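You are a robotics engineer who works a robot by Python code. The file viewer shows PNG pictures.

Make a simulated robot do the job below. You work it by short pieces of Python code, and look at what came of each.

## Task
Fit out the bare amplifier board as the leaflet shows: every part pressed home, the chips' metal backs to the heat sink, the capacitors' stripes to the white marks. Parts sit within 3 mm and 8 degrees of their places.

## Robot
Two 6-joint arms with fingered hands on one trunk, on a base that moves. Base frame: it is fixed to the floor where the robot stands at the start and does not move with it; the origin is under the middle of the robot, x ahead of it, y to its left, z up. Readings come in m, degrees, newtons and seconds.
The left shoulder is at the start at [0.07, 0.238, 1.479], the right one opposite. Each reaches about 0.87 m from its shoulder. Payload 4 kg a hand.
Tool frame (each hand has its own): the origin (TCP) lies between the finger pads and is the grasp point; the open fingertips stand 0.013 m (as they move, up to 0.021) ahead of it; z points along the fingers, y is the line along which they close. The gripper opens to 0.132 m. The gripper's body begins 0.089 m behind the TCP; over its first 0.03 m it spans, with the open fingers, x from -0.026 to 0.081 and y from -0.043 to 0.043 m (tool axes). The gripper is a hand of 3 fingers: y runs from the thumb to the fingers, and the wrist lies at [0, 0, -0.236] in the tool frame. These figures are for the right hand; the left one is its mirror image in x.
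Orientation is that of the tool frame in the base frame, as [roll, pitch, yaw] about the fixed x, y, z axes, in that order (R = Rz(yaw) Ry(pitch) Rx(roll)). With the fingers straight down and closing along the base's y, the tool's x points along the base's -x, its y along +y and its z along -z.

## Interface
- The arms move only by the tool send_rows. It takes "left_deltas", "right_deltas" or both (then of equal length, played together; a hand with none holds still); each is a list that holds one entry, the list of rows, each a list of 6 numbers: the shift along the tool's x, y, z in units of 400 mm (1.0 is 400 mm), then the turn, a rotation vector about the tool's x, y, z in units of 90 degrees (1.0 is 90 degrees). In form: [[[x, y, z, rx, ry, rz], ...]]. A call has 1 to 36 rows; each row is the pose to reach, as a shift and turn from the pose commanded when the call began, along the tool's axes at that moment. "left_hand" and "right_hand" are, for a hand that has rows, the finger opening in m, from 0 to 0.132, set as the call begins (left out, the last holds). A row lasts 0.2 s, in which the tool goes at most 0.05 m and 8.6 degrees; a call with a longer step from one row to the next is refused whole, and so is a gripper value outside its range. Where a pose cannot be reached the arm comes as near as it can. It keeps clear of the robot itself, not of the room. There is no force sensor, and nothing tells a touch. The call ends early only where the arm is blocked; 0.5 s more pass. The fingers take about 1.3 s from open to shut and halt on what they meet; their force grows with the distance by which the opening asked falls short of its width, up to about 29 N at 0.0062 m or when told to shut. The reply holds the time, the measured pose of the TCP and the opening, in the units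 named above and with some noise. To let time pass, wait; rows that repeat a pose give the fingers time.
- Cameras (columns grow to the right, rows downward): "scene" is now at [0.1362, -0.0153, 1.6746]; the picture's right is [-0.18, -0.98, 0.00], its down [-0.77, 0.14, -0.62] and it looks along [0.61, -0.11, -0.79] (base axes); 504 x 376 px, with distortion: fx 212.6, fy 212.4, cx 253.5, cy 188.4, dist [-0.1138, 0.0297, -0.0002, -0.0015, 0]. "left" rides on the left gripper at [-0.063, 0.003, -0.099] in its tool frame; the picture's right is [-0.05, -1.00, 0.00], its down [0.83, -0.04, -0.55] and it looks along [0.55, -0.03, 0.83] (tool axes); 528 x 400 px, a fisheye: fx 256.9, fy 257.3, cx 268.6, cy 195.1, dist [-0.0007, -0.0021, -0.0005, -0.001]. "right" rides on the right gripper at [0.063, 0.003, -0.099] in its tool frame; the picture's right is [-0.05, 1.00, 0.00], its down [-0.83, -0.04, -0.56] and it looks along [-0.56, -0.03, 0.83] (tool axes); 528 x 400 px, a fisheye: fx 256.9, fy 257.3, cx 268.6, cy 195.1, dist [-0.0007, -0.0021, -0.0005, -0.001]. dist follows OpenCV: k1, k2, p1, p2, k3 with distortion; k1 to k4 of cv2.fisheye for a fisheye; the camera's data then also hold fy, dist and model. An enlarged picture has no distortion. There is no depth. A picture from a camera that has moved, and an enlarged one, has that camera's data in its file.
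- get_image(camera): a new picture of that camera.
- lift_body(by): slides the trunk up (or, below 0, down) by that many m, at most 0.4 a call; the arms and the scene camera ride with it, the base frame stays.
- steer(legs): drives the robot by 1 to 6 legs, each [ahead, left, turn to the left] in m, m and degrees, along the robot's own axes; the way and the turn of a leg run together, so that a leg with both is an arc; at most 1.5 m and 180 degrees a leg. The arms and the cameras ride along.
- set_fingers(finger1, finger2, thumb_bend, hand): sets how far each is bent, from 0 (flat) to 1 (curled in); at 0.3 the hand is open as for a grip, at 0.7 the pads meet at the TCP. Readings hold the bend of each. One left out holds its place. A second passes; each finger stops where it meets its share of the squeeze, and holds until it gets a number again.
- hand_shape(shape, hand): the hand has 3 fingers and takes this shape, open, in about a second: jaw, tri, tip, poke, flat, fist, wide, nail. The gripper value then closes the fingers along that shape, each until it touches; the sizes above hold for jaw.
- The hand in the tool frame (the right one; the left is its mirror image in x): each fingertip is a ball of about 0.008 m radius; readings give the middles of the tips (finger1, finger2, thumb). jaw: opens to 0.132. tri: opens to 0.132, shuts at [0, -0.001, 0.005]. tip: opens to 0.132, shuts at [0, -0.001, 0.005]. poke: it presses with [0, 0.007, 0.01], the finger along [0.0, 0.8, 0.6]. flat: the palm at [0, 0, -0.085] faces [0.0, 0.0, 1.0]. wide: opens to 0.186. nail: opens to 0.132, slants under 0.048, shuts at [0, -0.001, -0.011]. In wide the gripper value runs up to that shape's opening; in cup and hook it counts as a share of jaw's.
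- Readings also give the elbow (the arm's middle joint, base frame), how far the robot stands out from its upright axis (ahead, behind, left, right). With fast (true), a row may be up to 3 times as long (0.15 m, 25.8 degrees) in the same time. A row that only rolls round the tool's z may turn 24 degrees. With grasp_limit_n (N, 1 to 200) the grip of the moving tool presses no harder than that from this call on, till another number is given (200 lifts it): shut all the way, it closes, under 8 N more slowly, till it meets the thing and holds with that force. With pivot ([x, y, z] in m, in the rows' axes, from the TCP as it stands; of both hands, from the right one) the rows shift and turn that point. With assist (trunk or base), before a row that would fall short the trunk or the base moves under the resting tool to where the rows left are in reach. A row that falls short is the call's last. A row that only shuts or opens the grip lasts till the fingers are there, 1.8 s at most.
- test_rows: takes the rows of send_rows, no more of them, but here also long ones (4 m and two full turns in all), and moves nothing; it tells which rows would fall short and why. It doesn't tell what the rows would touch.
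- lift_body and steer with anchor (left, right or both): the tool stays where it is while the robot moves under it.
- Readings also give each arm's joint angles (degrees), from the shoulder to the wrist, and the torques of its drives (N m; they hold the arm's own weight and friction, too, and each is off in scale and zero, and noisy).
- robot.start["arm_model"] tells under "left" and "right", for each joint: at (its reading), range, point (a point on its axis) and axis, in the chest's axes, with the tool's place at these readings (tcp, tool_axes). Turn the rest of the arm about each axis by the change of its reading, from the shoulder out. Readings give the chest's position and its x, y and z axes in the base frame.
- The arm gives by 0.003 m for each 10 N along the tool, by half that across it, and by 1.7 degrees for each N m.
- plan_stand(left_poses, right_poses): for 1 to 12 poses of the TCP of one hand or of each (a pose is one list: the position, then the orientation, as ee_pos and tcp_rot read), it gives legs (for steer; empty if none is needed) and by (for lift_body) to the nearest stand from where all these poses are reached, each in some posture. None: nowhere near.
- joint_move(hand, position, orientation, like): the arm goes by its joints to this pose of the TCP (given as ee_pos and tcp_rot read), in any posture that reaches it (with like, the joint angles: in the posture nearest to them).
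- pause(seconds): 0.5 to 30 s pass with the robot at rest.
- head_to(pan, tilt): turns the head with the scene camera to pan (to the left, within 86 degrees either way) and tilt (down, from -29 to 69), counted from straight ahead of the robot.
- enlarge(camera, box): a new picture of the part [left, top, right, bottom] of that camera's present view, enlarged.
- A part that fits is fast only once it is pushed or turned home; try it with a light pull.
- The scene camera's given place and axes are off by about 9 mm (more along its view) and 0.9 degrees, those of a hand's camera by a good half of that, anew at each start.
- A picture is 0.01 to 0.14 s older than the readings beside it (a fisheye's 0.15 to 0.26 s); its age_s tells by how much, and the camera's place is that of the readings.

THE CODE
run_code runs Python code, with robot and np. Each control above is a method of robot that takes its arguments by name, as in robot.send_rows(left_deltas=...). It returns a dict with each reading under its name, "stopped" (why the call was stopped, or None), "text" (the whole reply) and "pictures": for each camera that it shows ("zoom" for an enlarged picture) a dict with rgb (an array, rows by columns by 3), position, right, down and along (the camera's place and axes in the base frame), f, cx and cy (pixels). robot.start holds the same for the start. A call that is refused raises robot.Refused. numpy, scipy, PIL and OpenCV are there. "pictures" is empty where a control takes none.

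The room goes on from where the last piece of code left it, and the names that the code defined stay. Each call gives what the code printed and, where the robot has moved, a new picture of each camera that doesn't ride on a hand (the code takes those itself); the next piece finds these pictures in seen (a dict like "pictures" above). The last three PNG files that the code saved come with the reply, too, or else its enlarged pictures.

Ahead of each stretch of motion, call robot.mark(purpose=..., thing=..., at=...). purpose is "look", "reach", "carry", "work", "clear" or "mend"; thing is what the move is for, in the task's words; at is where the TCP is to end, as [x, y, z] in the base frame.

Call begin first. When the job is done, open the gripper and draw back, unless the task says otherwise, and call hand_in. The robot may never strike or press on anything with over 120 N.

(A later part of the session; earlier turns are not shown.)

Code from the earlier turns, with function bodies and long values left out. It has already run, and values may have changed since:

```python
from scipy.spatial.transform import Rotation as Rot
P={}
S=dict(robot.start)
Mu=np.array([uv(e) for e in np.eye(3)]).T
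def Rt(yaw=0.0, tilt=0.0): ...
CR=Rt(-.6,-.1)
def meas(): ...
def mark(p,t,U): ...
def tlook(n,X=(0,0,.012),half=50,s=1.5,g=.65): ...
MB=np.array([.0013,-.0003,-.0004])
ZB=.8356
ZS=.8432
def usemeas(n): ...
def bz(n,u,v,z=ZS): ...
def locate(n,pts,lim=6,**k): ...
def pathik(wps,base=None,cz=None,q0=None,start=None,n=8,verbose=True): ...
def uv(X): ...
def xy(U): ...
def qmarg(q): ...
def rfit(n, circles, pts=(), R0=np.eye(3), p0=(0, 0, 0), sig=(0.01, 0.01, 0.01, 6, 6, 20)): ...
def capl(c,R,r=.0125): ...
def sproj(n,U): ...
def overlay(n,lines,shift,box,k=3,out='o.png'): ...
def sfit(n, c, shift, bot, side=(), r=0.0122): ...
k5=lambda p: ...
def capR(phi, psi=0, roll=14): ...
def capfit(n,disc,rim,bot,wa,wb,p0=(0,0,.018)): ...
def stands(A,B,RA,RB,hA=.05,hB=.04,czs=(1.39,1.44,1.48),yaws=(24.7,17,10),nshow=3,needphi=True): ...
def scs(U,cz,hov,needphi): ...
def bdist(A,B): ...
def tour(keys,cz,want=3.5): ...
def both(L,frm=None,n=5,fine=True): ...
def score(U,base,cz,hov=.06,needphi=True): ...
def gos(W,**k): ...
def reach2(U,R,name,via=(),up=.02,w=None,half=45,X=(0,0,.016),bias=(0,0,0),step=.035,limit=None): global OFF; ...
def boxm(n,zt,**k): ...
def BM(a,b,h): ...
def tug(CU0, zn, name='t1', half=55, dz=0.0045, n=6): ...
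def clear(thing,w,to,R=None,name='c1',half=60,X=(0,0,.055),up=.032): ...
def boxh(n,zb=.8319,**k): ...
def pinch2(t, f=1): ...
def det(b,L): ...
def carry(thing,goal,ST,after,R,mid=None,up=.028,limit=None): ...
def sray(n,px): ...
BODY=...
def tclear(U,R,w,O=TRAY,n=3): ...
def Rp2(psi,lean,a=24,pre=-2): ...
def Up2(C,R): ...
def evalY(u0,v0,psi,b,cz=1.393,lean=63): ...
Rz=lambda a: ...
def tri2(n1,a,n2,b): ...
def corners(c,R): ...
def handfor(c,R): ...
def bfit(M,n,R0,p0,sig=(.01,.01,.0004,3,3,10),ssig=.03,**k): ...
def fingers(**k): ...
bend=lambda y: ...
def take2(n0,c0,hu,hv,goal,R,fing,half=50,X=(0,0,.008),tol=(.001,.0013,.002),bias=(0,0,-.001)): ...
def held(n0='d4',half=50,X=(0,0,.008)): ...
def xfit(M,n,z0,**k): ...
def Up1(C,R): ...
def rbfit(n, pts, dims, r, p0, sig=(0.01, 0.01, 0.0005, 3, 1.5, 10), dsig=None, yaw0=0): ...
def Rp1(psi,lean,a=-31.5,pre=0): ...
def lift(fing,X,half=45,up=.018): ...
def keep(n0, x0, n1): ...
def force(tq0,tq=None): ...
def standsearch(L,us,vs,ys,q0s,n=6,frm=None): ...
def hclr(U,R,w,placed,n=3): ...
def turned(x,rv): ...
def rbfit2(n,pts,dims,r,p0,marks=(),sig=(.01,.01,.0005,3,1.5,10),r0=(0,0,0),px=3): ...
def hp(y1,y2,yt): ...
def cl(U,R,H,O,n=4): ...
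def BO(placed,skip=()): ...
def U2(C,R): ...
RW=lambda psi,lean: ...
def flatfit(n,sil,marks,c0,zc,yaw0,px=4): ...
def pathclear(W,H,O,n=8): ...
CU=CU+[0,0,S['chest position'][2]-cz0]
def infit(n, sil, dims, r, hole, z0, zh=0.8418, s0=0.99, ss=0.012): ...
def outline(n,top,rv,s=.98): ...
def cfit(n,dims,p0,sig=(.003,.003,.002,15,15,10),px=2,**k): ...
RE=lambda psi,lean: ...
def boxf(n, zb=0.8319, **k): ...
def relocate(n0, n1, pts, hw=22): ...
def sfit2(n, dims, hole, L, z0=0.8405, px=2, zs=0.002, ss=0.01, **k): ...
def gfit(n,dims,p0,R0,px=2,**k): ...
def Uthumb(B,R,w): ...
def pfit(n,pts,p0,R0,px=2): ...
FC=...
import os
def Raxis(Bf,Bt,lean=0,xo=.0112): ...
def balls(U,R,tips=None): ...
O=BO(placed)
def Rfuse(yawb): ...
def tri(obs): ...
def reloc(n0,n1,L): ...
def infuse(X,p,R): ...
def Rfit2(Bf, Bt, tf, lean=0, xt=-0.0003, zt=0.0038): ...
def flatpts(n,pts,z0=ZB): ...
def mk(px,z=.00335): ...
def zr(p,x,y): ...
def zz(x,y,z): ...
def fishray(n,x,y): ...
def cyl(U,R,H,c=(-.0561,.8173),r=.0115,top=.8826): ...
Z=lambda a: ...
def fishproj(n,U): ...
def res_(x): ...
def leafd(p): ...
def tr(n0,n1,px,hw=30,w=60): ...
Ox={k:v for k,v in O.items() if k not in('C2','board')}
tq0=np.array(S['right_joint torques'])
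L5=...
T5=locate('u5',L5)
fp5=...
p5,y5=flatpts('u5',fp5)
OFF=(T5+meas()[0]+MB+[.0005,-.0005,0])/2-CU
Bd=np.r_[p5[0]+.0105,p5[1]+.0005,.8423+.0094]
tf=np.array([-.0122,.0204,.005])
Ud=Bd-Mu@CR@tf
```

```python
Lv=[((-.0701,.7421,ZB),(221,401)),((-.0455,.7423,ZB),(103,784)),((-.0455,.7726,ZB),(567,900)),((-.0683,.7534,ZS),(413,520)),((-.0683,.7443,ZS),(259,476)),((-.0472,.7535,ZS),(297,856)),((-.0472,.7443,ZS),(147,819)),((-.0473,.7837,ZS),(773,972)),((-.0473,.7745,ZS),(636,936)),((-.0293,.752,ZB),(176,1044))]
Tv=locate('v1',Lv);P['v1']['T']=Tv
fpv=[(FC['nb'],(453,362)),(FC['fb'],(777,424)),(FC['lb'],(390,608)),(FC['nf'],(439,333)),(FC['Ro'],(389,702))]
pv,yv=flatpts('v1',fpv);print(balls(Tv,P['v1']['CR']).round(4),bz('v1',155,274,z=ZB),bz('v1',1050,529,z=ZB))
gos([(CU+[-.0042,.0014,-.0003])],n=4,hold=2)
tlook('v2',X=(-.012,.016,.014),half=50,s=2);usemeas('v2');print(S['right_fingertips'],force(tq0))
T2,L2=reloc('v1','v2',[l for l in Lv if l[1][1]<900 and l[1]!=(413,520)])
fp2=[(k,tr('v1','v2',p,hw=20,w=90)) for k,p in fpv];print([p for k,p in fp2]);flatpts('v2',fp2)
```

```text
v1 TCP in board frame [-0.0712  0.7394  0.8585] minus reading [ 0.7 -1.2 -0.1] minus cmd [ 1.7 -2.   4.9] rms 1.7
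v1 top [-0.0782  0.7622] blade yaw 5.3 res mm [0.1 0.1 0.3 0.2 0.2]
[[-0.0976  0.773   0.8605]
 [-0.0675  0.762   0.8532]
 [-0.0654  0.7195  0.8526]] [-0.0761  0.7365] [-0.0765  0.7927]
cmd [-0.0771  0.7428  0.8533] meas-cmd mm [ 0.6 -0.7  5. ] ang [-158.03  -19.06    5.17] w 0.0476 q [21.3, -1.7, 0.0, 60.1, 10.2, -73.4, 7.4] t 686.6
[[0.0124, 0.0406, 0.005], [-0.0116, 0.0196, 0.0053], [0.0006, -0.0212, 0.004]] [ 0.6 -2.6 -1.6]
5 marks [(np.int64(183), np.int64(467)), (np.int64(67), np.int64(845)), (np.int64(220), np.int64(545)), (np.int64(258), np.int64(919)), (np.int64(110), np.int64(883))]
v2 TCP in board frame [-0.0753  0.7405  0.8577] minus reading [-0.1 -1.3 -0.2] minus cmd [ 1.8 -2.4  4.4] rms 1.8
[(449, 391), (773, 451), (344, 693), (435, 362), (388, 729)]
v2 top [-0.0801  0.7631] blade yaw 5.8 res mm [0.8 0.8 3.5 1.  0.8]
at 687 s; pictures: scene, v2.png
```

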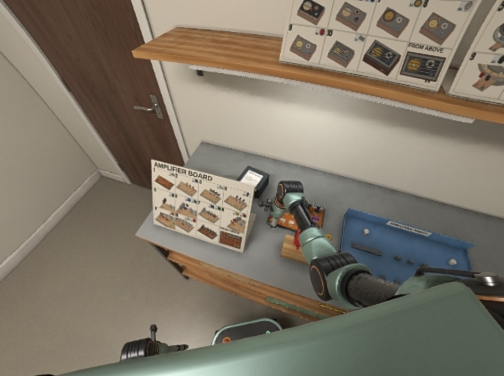

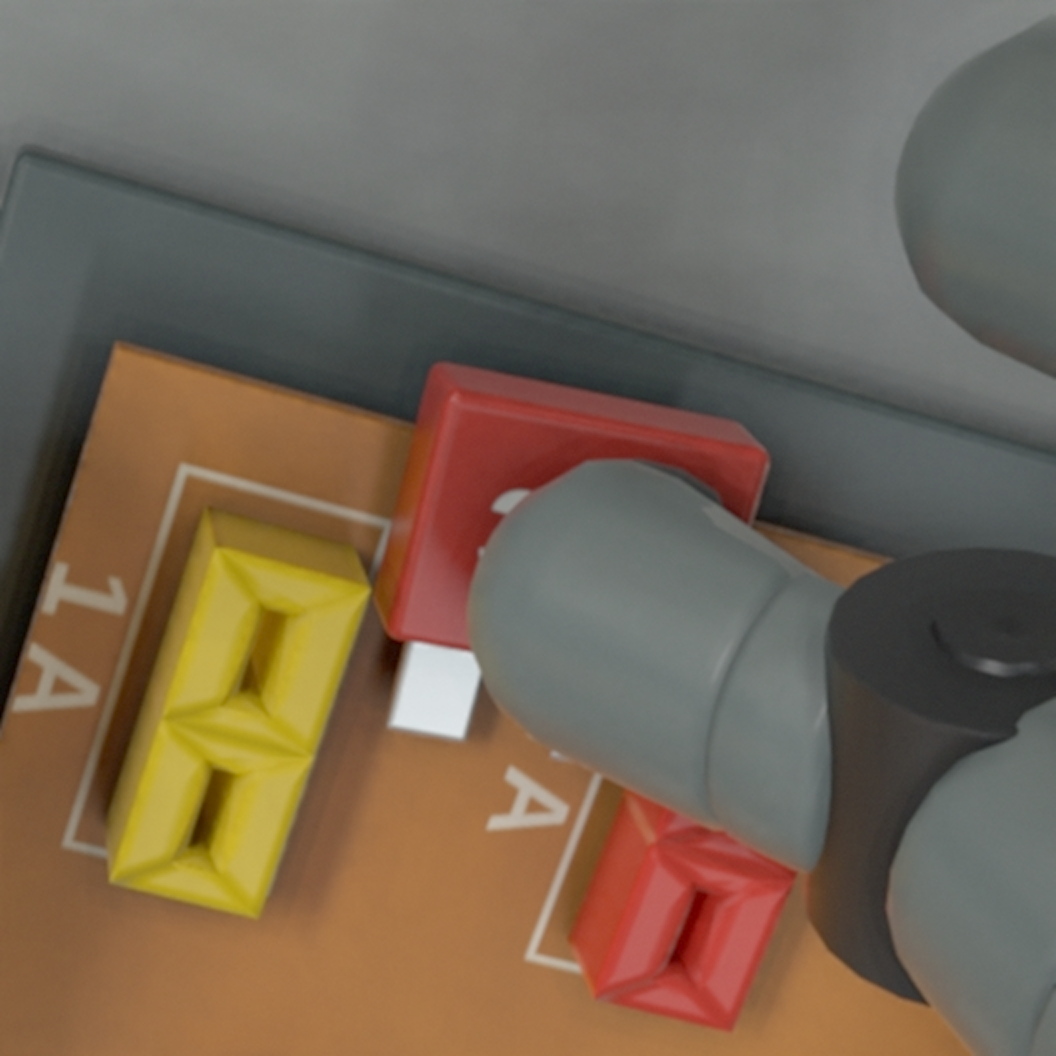

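```python
fp2=[(k,p) for k,p in fp2 if k!=FC['lb']];p2,y2=flatpts('v2',fp2);print(bz('v2',118,341,z=ZB),bz('v2',880,555,z=ZB))
du=-.0826-p2[0];print(du)
gos([(CU+[du,.0006,0],Z(-2)@CR)],n=3,hold=2)
tlook('v3',X=(-.012,.016,.014),half=50,s=2);usemeas('v3');print(S['right_fingertips'],force(tq0))
T3,L3=reloc('v2','v3',L2)
fp3=[(k,tr('v2','v3',p,hw=20,w=50)) for k,p in fp2];print([p for k,p in fp3]);p3,y3=flatpts('v3',fp3)
```

```text
v2 top [-0.0809  0.7634] blade yaw 5.8 res mm [0.2 0.1 0.1 0.1]
[-0.0762  0.7366] [-0.0763  0.784 ]
-0.0016663673792598754
cmd [-0.0788  0.7434  0.8533] meas-cmd mm [ 0.9 -1.7  5.3] ang [-160.16  -18.81    5.77] w 0.0476 q [21.1, -2.1, 0.0, 60.4, 9.3, -73.1, 9.8] t 687.8
[[0.0124, 0.0406, 0.005], [-0.0121, 0.0196, 0.005], [0.0006, -0.0212, 0.004]] [-0.2 -2.1 -1. ]
5 marks [(np.int64(170), np.int64(484)), (np.int64(69), np.int64(863)), (np.int64(209), np.int64(563)), (np.int64(260), np.int64(933)), (np.int64(112), np.int64(901))]
v3 TCP in board frame [-0.0767  0.7411  0.8577] minus reading [-0.1 -0.4 -0.5] minus cmd [ 2.1 -2.4  4.4] rms 2.1
[(413, 400), (741, 449), (400, 370), (366, 738)]
v3 top [-0.0807  0.7625] blade yaw 5.6 res mm [0.2 0.1 0.1 0.1]
at 688 s; pictures: scene, v3.png
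```

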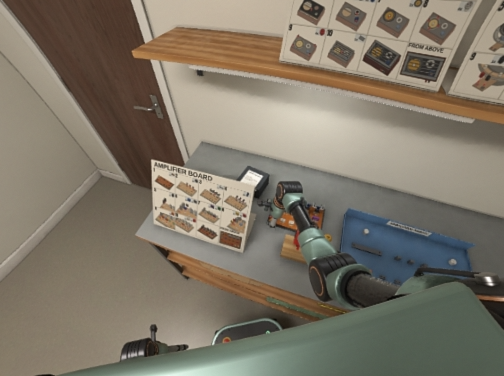

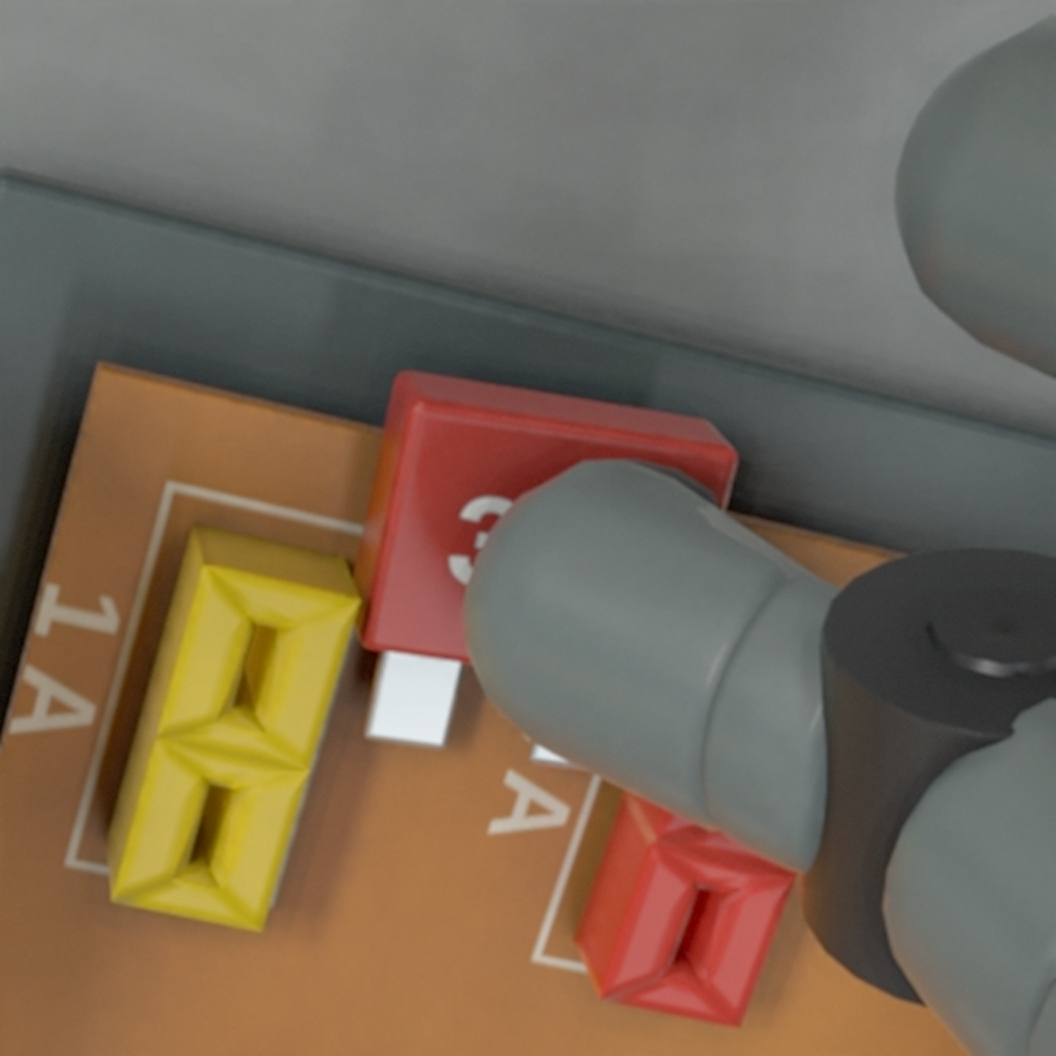

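```python
Rpush=Mu.T@Rot.from_euler('y',12,degrees=True).as_matrix()@Mu@Rt(-94)
Bt=np.array([-.0620,.7632,.8514]);tt=np.array([0,-.0205,.004]);Up_=Bt-Mu@Rpush@tt;print(Up_)
OFF=np.array([.0028,-.0022,.0044])
W=[(CU+[0,0,.006],CR),(Up_-OFF+[0,0,.006],Rpush),(Up_-OFF+[0,0,.0005],Rpush)]
print(pathclear([(u+OFF,r) for u,r in W],np.vstack([hp(.0406,.0204,-.0205),BODY]),{k:v for k,v in O.items() if k!='board'}))
mark('mend','red fuse',Up_)
gos(W,n=16,hold=2,blend=.003)
tlook('v4',X=(0,-.008,.015),half=50,s=2);usemeas('v4');print(S['right_fingertips'],S['right_joint torques'],meas()[0]+MB,Up_)
```

```text
[-0.0812  0.7646  0.8596]
[(4.6, 'A1:4.6#0'), (5.1, 'A1:5.1#0'), (5.3, 'A1:5.3#0')]
cmd [-0.084   0.7668  0.8557] meas-cmd mm [ 0.6 -2.   5. ] ang [-94.2   -9.77   9.31] w 0.0476 q [28.4, -1.5, 0.0, 50.1, 9.4, -72.3, -57.2] t 691.5
[[0.0124, 0.0406, 0.005], [-0.0121, 0.0196, 0.005], [0.0006, -0.0212, 0.004]] [10.37, 0.19, 0.29, 5.69, 0.26, 0.12, 0.07] [-0.0821  0.7645  0.8602] [-0.0812  0.7646  0.8596]
at 692 s; pictures: scene, v4.png
```

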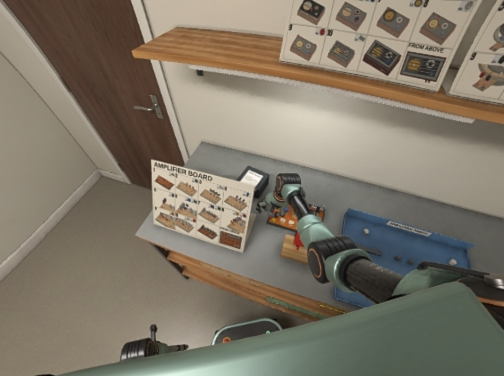

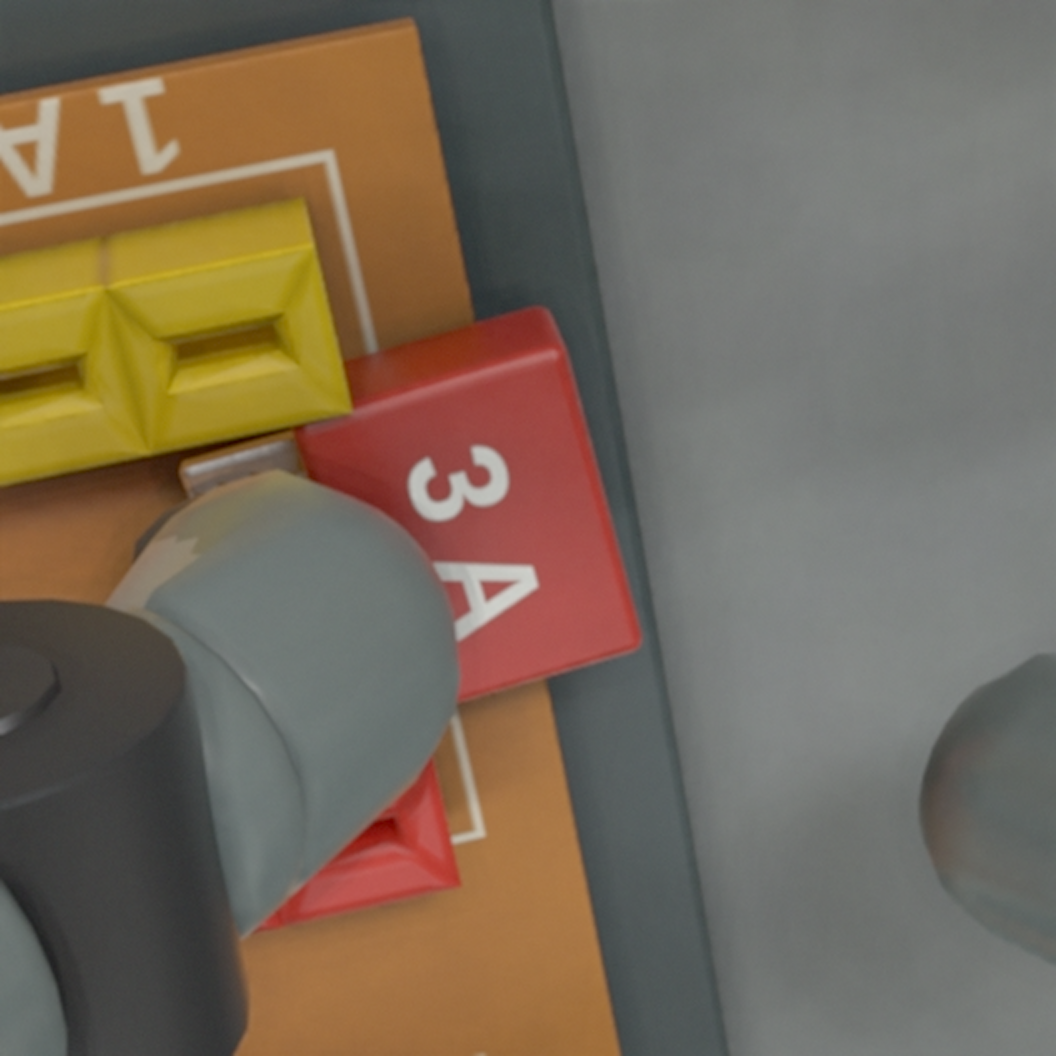

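```python
L4=[((-.0701,.7421,ZB),(330,155)),((-.0703,.7851,ZB),(481,835)),((-.0683,.7534,ZS),(354,411)),((-.0683,.7443,ZS),(314,245)),((-.0578,.7443,ZS),(107,289)),((-.0578,.7535,ZS),(149,455)),((-.0684,.7836,ZS),(461,886))]
T4=locate('v4',L4);P['v4']['T']=T4
fp4=[(FC['nb'],(569,344)),(FC['fb'],(644,646)),(FC['nf'],(546,306)),(FC['Ro'],(178,464))]
p4,y4=flatpts('v4',fp4);print(balls(T4,P['v4']['CR']).round(4))
gos([CU+[-.0038,-.0003,-.0008]],n=4,hold=2)
tlook('v5',X=(0,-.008,.015),half=50,s=2);usemeas('v5');print(S['right_fingertips'],S['right_joint torques'])
T5,L5=reloc('v4','v5',L4)
fp5=[(k,tr('v4','v5',p,hw=20,w=90)) for k,p in fp4];print([p for k,p in fp5]);p5,y5=flatpts('v5',fp5);print(balls(T5,P['v5']['CR']).round(4))
```

```text
v4 TCP in board frame [-0.0813  0.7634  0.8603] minus reading [ 0.8 -1.1  0.1] minus cmd [ 2.6 -3.4  4.7] rms 1.7
v4 top [-0.0807  0.7618] blade yaw 4.8 res mm [0.3 0.1 0.1 0.3]
[[-0.1229  0.7543  0.864 ]
 [-0.1005  0.7771  0.8594]
 [-0.0615  0.7611  0.852 ]]
cmd [-0.0878  0.7665  0.8549] meas-cmd mm [-0.1 -1.7  5. ] ang [-93.73  -9.68   9.16] w 0.0476 q [29.1, -1.9, 0.0, 48.7, 9.0, -71.7, -57.5] t 693.2
[[0.0124, 0.0406, 0.005], [-0.0121, 0.0196, 0.005], [0.0003, -0.021, 0.0048]] [10.04, -0.49, 0.28, 5.21, 0.24, 0.0, 0.06]
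5 marks [(np.int64(246), np.int64(169)), (np.int64(405), np.int64(854)), (np.int64(228), np.int64(258)), (np.int64(58), np.int64(471)), (np.int64(382), np.int64(906))]
v5 TCP in board frame [-0.0859  0.7638  0.8592] minus reading [ 0.7 -0.7 -0.2] minus cmd [ 1.8 -2.7  4.3] rms 2.4
[(558, 347), (633, 652), (538, 311), (165, 466)]
v5 top [-0.0845  0.7619] blade yaw 4.9 res mm [0.3 0.1 0.2 0.2]
[[-0.1275  0.7543  0.8628]
 [-0.1053  0.7773  0.8582]
 [-0.0665  0.762   0.8502]]
at 693 s; pictures: scene, v5.png
```

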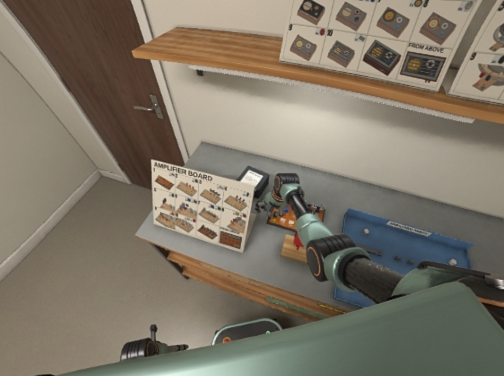

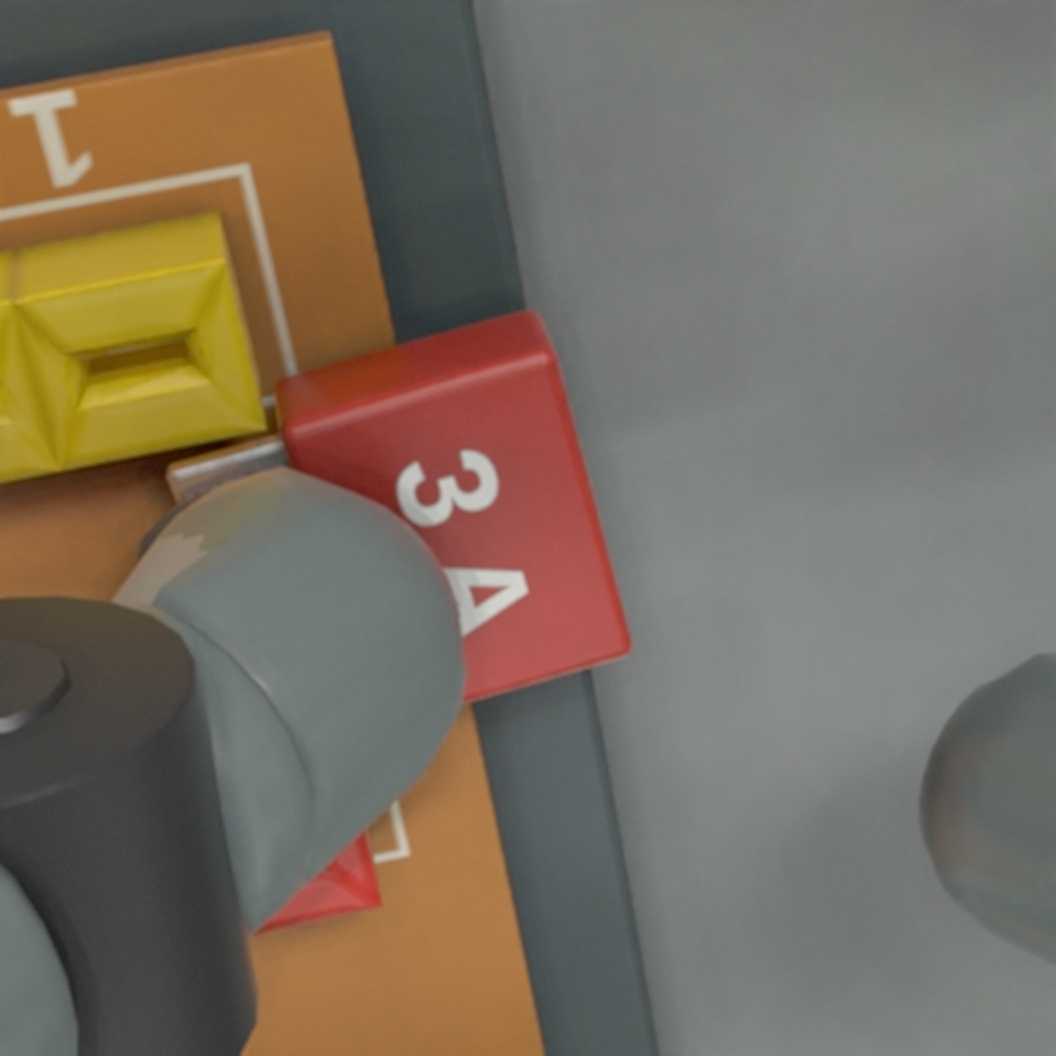

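```python
gos([CU+[.0003,0,.0013]],n=2,hold=3)
tlook('v6',X=(0,-.008,.015),half=50,s=2);usemeas('v6');print(S['right_fingertips'],S['right_joint torques'])
T6,L6=reloc('v5','v6',L5)
fp5b=fp5+[(FC['lb'],(283,428)),(FC['lf'],(276,381))]
fp6=[(k,tr('v5','v6',p,hw=18,w=40)) for k,p in fp5b];print([p for k,p in fp5b],[p for k,p in fp6]);p6,y6=flatpts('v6',fp6);print(balls(T6,P['v6']['CR']).round(4))
pfit('v5',fp5b,p5,Rfuse(y5));pfit('v6',fp6,p6,Rfuse(y6))
```

```text
cmd [-0.0875  0.7665  0.8562] meas-cmd mm [ 0.5 -1.9  4.4] ang [-93.74  -9.73   9.18] w 0.0476 q [29.0, -1.8, 0.0, 49.0, 9.1, -71.9, -57.5] t 694.3
[[0.0124, 0.0406, 0.005], [-0.0121, 0.0196, 0.005], [0.0003, -0.021, 0.0048]] [10.65, -0.18, 0.23, 5.48, 0.28, 0.06, 0.04]
5 marks [(np.int64(260), np.int64(165)), (np.int64(416), np.int64(847)), (np.int64(242), np.int64(253)), (np.int64(73), np.int64(465)), (np.int64(394), np.int64(899))]
v6 TCP in board frame [-0.0852  0.7637  0.8599] minus reading [ 0.4 -0.6 -0.2] minus cmd [ 2.3 -2.9  3.8] rms 2.4
[(558, 347), (633, 652), (538, 311), (165, 466), (283, 428), (276, 381)] [(577, 336), (650, 637), (549, 301), (187, 466), (307, 425), (290, 377)]
v6 top [-0.0849  0.7616] blade yaw 6.5 res mm [0.5 0.4 0.2 0.2 0.2 0.3]
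[[-0.1267  0.7542  0.8636]
 [-0.1045  0.7771  0.8589]
 [-0.0657  0.7619  0.8509]]
v5 rms px 2.3 top [-0.0844  0.7616  0.8396]
 width [ 0.08 -1.   -0.01] thick [-0.02 -0.01  1.  ] up [-1.   -0.08 -0.02]
v6 rms px 2.3 top [-0.0847  0.7615  0.839 ]
 width [ 0.08 -1.    0.01] thick [-0.08  0.01  1.  ] up [-0.99 -0.09 -0.08]
at 694 s; pictures: scene, v6.png
```

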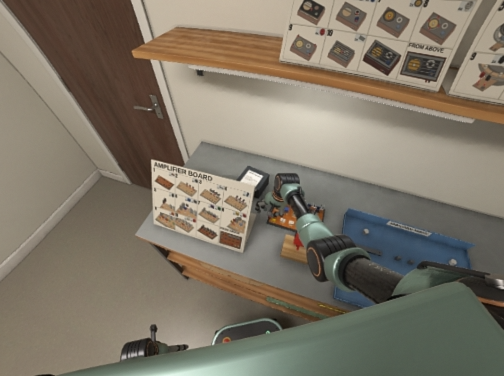

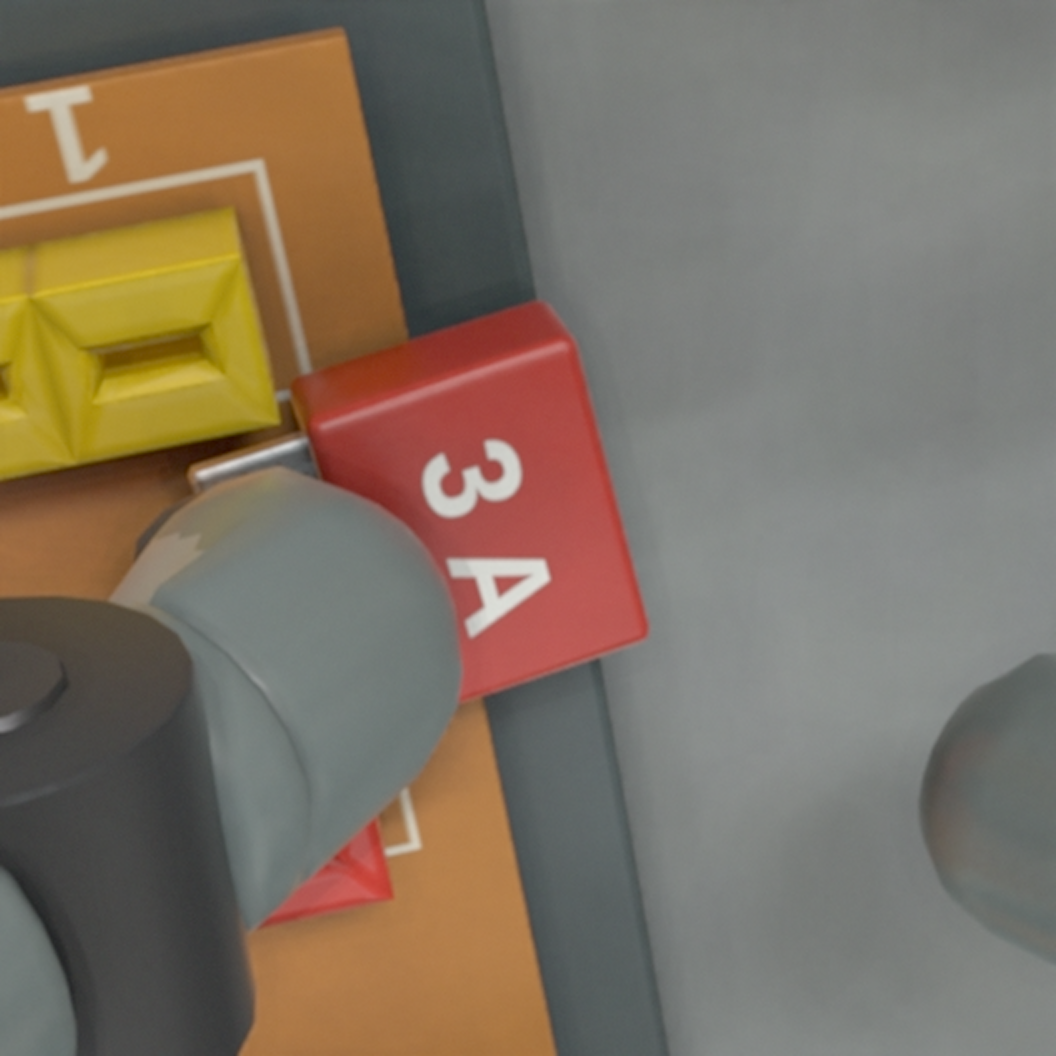

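```python
gos([CU+[0,.0002,-.0016],CU+[.0023,.0012,-.0016]],n=5,hold=2,blend=.0005)
tlook('v7',X=(0,-.008,.015),half=50,s=2);usemeas('v7');print(S['right_fingertips'],S['right_joint torques'])
T7,L7=reloc('v6','v7',L6)
fp7=[(k,tr('v5','v7',p,hw=18,w=70)) for k,p in fp5b];print([p for k,p in fp7]);p7,y7=flatpts('v7',fp7);print(balls(T7,P['v7']['CR']).round(4))
pfit('v7',fp7,p7,Rfuse(y7))
```

```text
cmd [-0.0852  0.7677  0.8546] meas-cmd mm [ 0.1 -1.3  4.4] ang [-93.72  -9.74   9.13] w 0.0476 q [29.1, -1.5, 0.0, 48.7, 9.4, -71.7, -57.7] t 695.8
[[0.0124, 0.0406, 0.005], [-0.0121, 0.0196, 0.005], [0.0012, -0.0198, 0.0052]] [10.45, -0.45, 0.27, 5.49, 0.27, 0.06, 0.06]
5 marks [(np.int64(296), np.int64(137)), (np.int64(448), np.int64(829)), (np.int64(278), np.int64(226)), (np.int64(108), np.int64(440)), (np.int64(427), np.int64(881))]
v7 TCP in board frame [-0.0831  0.765   0.8589] minus reading [ 0.7 -1.1  0.4] minus cmd [ 2.1 -2.7  4.4] rms 2.0
[(617, 313), (685, 623), (596, 278), (221, 432), (341, 392), (325, 349)]
v7 top [-0.0849  0.7618] blade yaw 4.7 res mm [0.4 0.1 0.3 0.1 0.1 0.4]
[[-0.1246  0.7556  0.8626]
 [-0.1024  0.7785  0.8579]
 [-0.0649  0.7624  0.8498]]
v7 rms px 2.9 top [-0.0847  0.7614  0.84  ]
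 width [ 0.07 -1.   -0.01] thick [-0.04 -0.01  1.  ] up [-1.   -0.07 -0.04]
at 696 s; pictures: scene, v7.png
```

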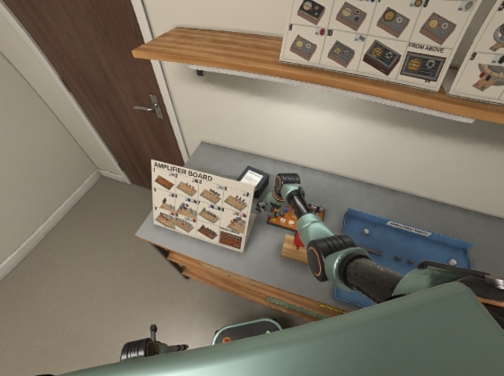

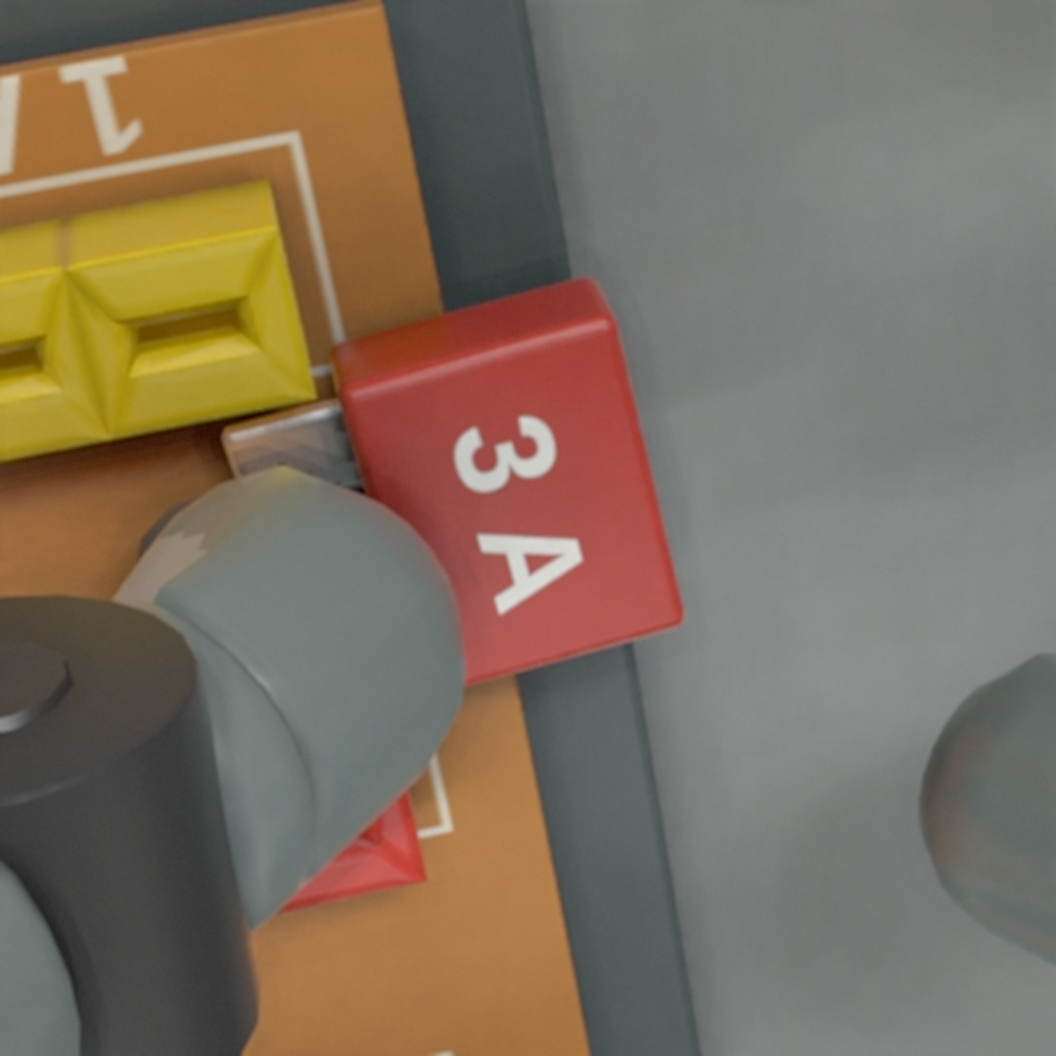

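```python
tq0=np.array(S['right_joint torques'])
gos([CU+[0,0,-.0018]],n=3,hold=2)
tlook('v8',X=(0,-.008,.015),half=50,s=2);usemeas('v8');print(S['right_fingertips'],S['right_joint torques'],force(tq0))
T8,L8=reloc('v7','v8',L7)
fp8=[(k,tr('v7','v8',p,hw=18,w=50)) for k,p in fp7];print([p for k,p in fp8]);print(balls(T8,P['v8']['CR']).round(4))
p8,R8=pfit('v8',fp8,p7,Rfuse(y7))
```

```text
cmd [-0.0852  0.7677  0.8528] meas-cmd mm [ 2.6 -1.3  3.7] ang [-93.65  -9.72   9.13] w 0.0482 q [29.2, -1.4, 0.0, 47.9, 9.5, -71.1, -57.9] t 697.1
[[0.0124, 0.0406, 0.005], [-0.0121, 0.0196, 0.005], [0.0002, -0.0211, 0.0044]] [10.68, -0.8, 0.27, 5.34, 0.3, 0.19, 0.02] [-0.9  0.5 -0.8]
5 marks [(np.int64(329), np.int64(144)), (np.int64(478), np.int64(844)), (np.int64(311), np.int64(236)), (np.int64(138), np.int64(452)), (np.int64(458), np.int64(898))]
v8 TCP in board frame [-0.0816  0.7651  0.8564] minus reading [-0.3 -1.   0.3] minus cmd [ 3.6 -2.6  3.6] rms 1.8
[(651, 361), (701, 673), (632, 312), (242, 446), (291, 345), (357, 360)]
[[-0.1231  0.7556  0.86  ]
 [-0.1009  0.7785  0.8554]
 [-0.0619  0.7634  0.8477]]
v8 rms px 22.5 top [-0.083   0.7596  0.8477]
 width [ 0.01 -0.97 -0.24] thick [ 0.19 -0.23  0.95] up [-0.98 -0.06  0.18]
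at 697 s; pictures: scene, v8.png
```

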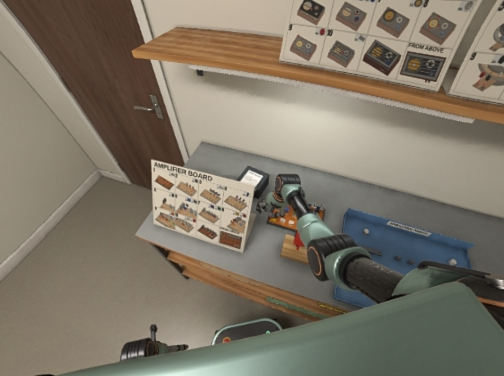

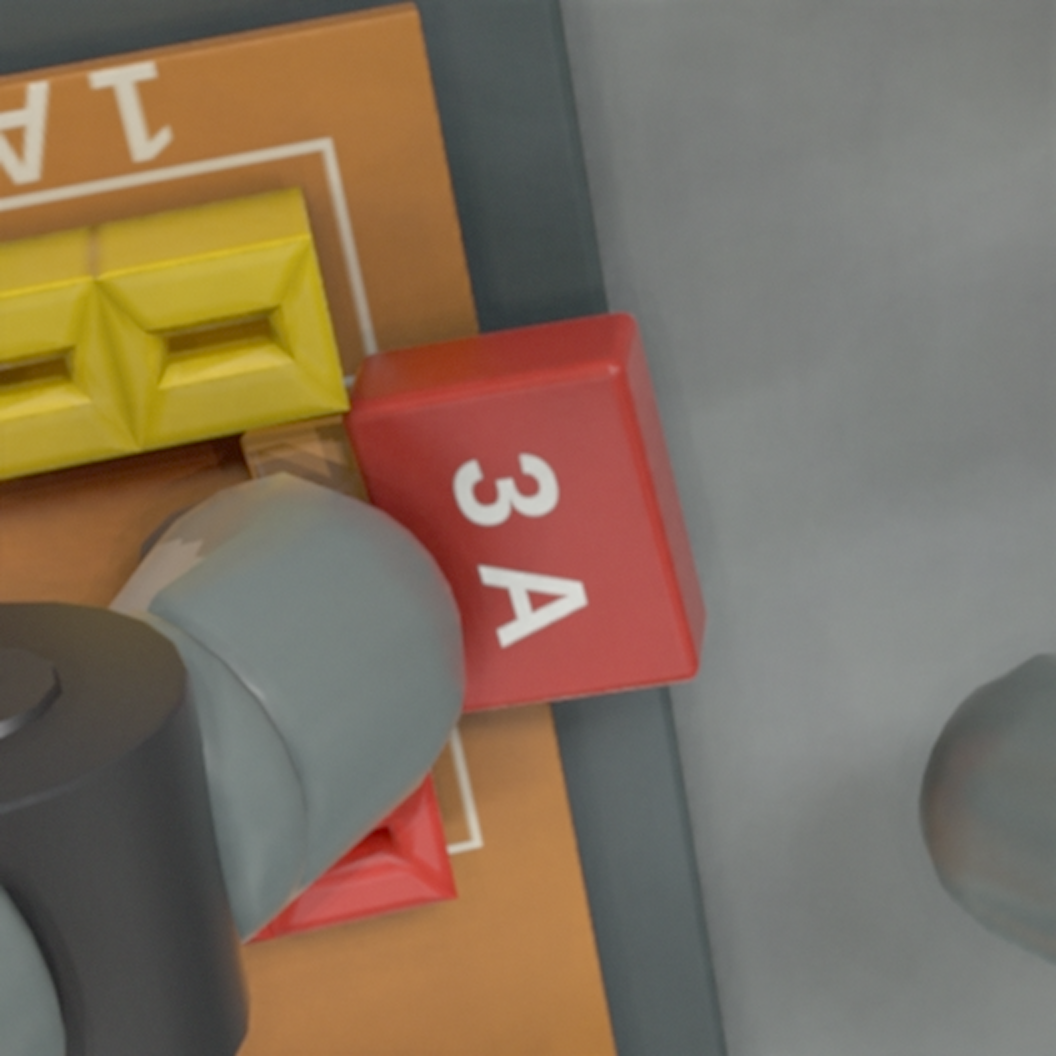

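```python
fp8=[(FC['nb'],(622,367)),(FC['nf'],(634,312)),(FC['fb'],(698,682)),(FC['ff'],(708,622)),(FC['lb'],(346,412)),(FC['lf'],(361,354)),(FC['Ro'],(240,437))]
p8,R8=pfit('v8',fp8,p7,Rfuse(y7))
for k in('nb','nf','fb','ff','lb','lf','mb','mf','Ro','Ri','Li','Lo'): print(k,(p8+R8.apply(FC[k])).round(4))
print(infuse(balls(T8,P['v8']['CR'])[2],p8,R8))
```

```text
v8 rms px 2.1 top [-0.0836  0.7615  0.8438]
 width [ 0.08 -1.   -0.  ] thick [0.25 0.02 0.97] up [-0.96 -0.08  0.25]
nb [-0.082   0.7523  0.847 ]
nf [-0.0837  0.7522  0.8405]
fb [-0.0835  0.7708  0.8471]
ff [-0.0852  0.7707  0.8406]
lb [-0.068   0.7534  0.8434]
lf [-0.0697  0.7533  0.8369]
mb [-0.0695  0.772   0.8434]
mf [-0.0712  0.7718  0.8369]
Ro [-0.0625  0.7555  0.8385]
Ri [-0.0629  0.7607  0.8385]
Li [-0.0633  0.7656  0.8385]
Lo [-0.0637  0.7708  0.8385]
[ -0.2   9.3 -20. ]
at 697 s; pictures: none, as the robot has not moved
```

```python
gos([CU+[0,0,-.0008],CU+[.0022,.0006,-.0008]],n=4,hold=2,blend=.0004)
tlook('v9',X=(0,-.008,.015),half=50,s=2);usemeas('v9');print(S['right_fingertips'],S['right_joint torques'],force(tq0))
T9,L9=reloc('v8','v9',L8)
fp9=[(k,tr('v8','v9',p,hw=18,w=45)) for k,p in fp8];print([p for k,p in fp9]);print(balls(T9,P['v9']['CR']).round(4))
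p9,R9=pfit('v9',fp9,p8,R8);print((p9+R9.apply(FC['lf'])).round(4),(p9+R9.apply(FC['mf'])).round(4))
```

```text
cmd [-0.083   0.7683  0.852 ] meas-cmd mm [ 0.5 -1.6  3.8] ang [-93.63  -9.79   9.21] w 0.0482 q [29.1, -1.3, 0.0, 47.9, 9.7, -71.0, -58.0] t 698.6
[[0.0124, 0.0406, 0.005], [-0.0121, 0.0196, 0.005], [0.0002, -0.0211, 0.0044]] [10.45, 0.03, 0.17, 5.5, 0.28, 0.06, 0.05] [0.6 0.2 0.1]
5 marks [(np.int64(347), np.int64(142)), (np.int64(494), np.int64(846)), (np.int64(329), np.int64(234)), (np.int64(155), np.int64(452)), (np.int64(475), np.int64(901))]
v9 TCP in board frame [-0.0807  0.7654  0.8554] minus reading [ 0.5 -1.1 -0. ] minus cmd [ 2.3 -3.   3.4] rms 2.0
[(606, 412), (678, 268), (713, 647), (713, 662), (363, 410), (378, 352), (268, 435)]
[[-0.1222  0.7558  0.8591]
 [-0.1     0.7788  0.8544]
 [-0.061   0.7637  0.8467]]
v9 rms px 24.9 top [-0.0834  0.7623  0.8425]
 width [ 0.1  -0.99  0.01] thick [0.35 0.05 0.93] up [-0.93 -0.09  0.36]
[-0.0701  0.7542  0.8343] [-0.072   0.7727  0.8341]
at 699 s; pictures: scene, v9.png
```

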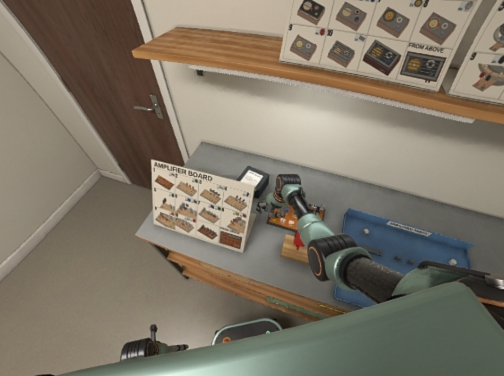

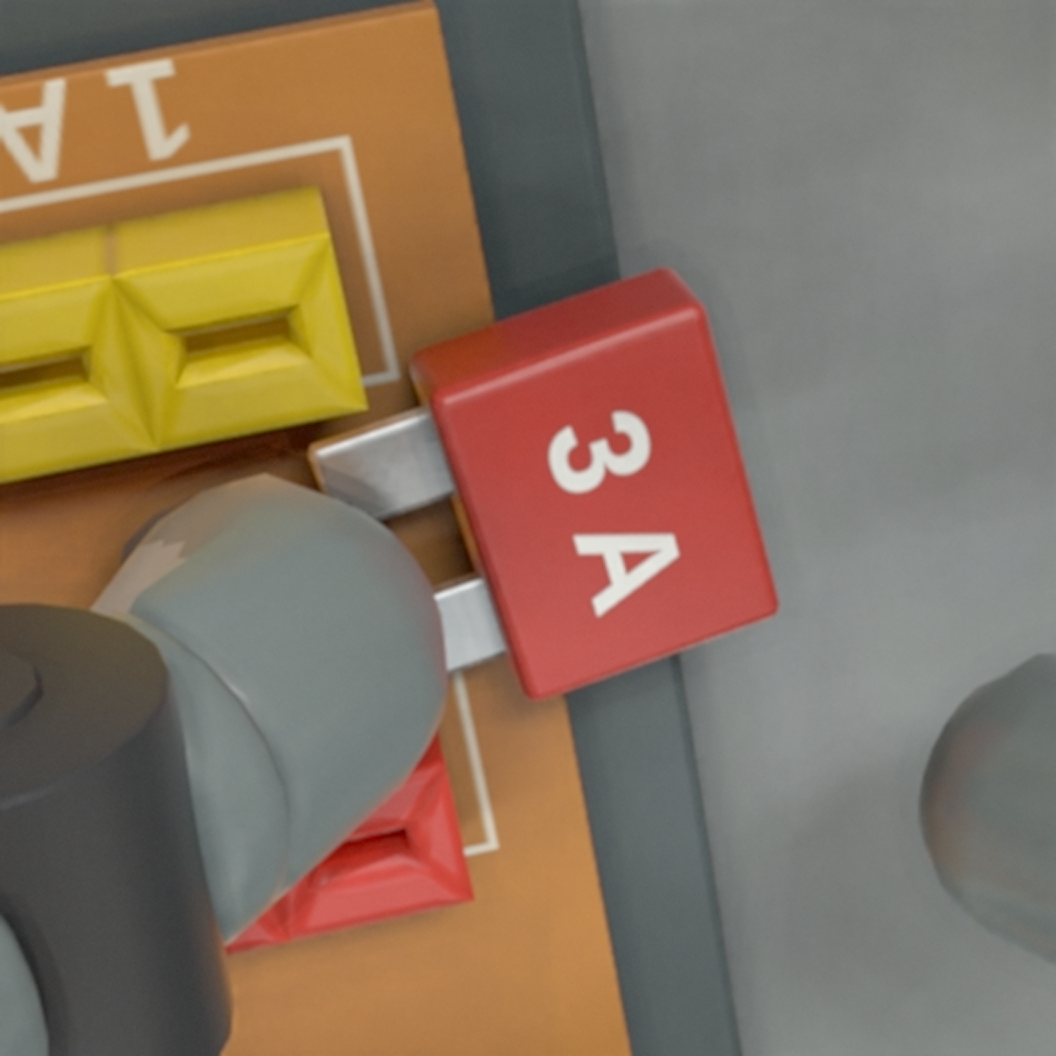

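```python
tlook('v10',X=(0,-.002,.015),half=50,s=2);usemeas('v10');P['v10']['T']=T9
```

```text
at 699 s; pictures: v10.png
```

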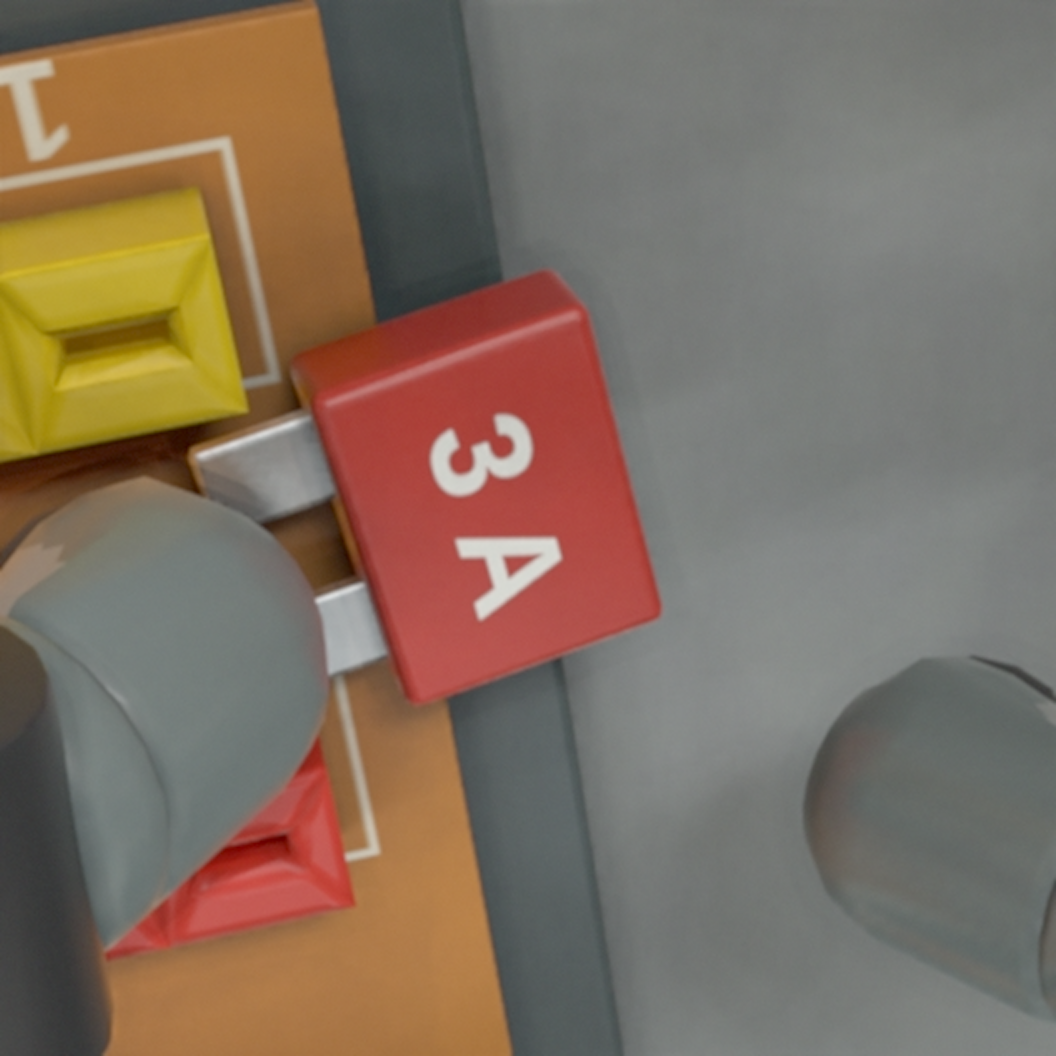

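```python
fp10=[(FC['nb'],(589,306)),(FC['nf'],(552,267)),(FC['fb'],(664,614)),(FC['mb'],(411,706)),(FC['lb'],(313,400)),(FC['lf'],(290,356)),(FC['Ro'],(187,450))]
p10,R10=pfit('v10',fp10,p7,Rfuse(y7))
for k in('nb','nf','fb','ff','lb','lf','mb','mf','Ro','Ri','Li','Lo'): print(k,(p10+R10.apply(FC[k])).round(4))
b=balls(T9,P['v10']['CR']);print(b.round(4),infuse(b,p10,R10))
```

```text
v10 rms px 2.0 top [-0.0868  0.761   0.8388]
 width [ 0.11 -0.99  0.02] thick [-0.09  0.01  1.  ] up [-0.99 -0.11 -0.09]
nb [-0.0861  0.7518  0.8423]
nf [-0.0855  0.7517  0.8357]
fb [-0.0881  0.7702  0.8419]
ff [-0.0875  0.7702  0.8352]
lb [-0.0717  0.7534  0.8436]
lf [-0.0711  0.7533  0.8369]
mb [-0.0738  0.7719  0.8432]
mf [-0.0732  0.7718  0.8365]
Ro [-0.065   0.7557  0.8408]
Ri [-0.0655  0.7608  0.8407]
Li [-0.0661  0.7658  0.8406]
Lo [-0.0667  0.771   0.8404]
[[-0.1222  0.7558  0.8591]
 [-0.1     0.7788  0.8544]
 [-0.061   0.7637  0.8467]] [[  1.7  23.3  33.9]
 [-18.8  16.9   9.8]
 [  0.3   5.7 -26.5]]
at 699 s; pictures: none, as the robot has not moved
```

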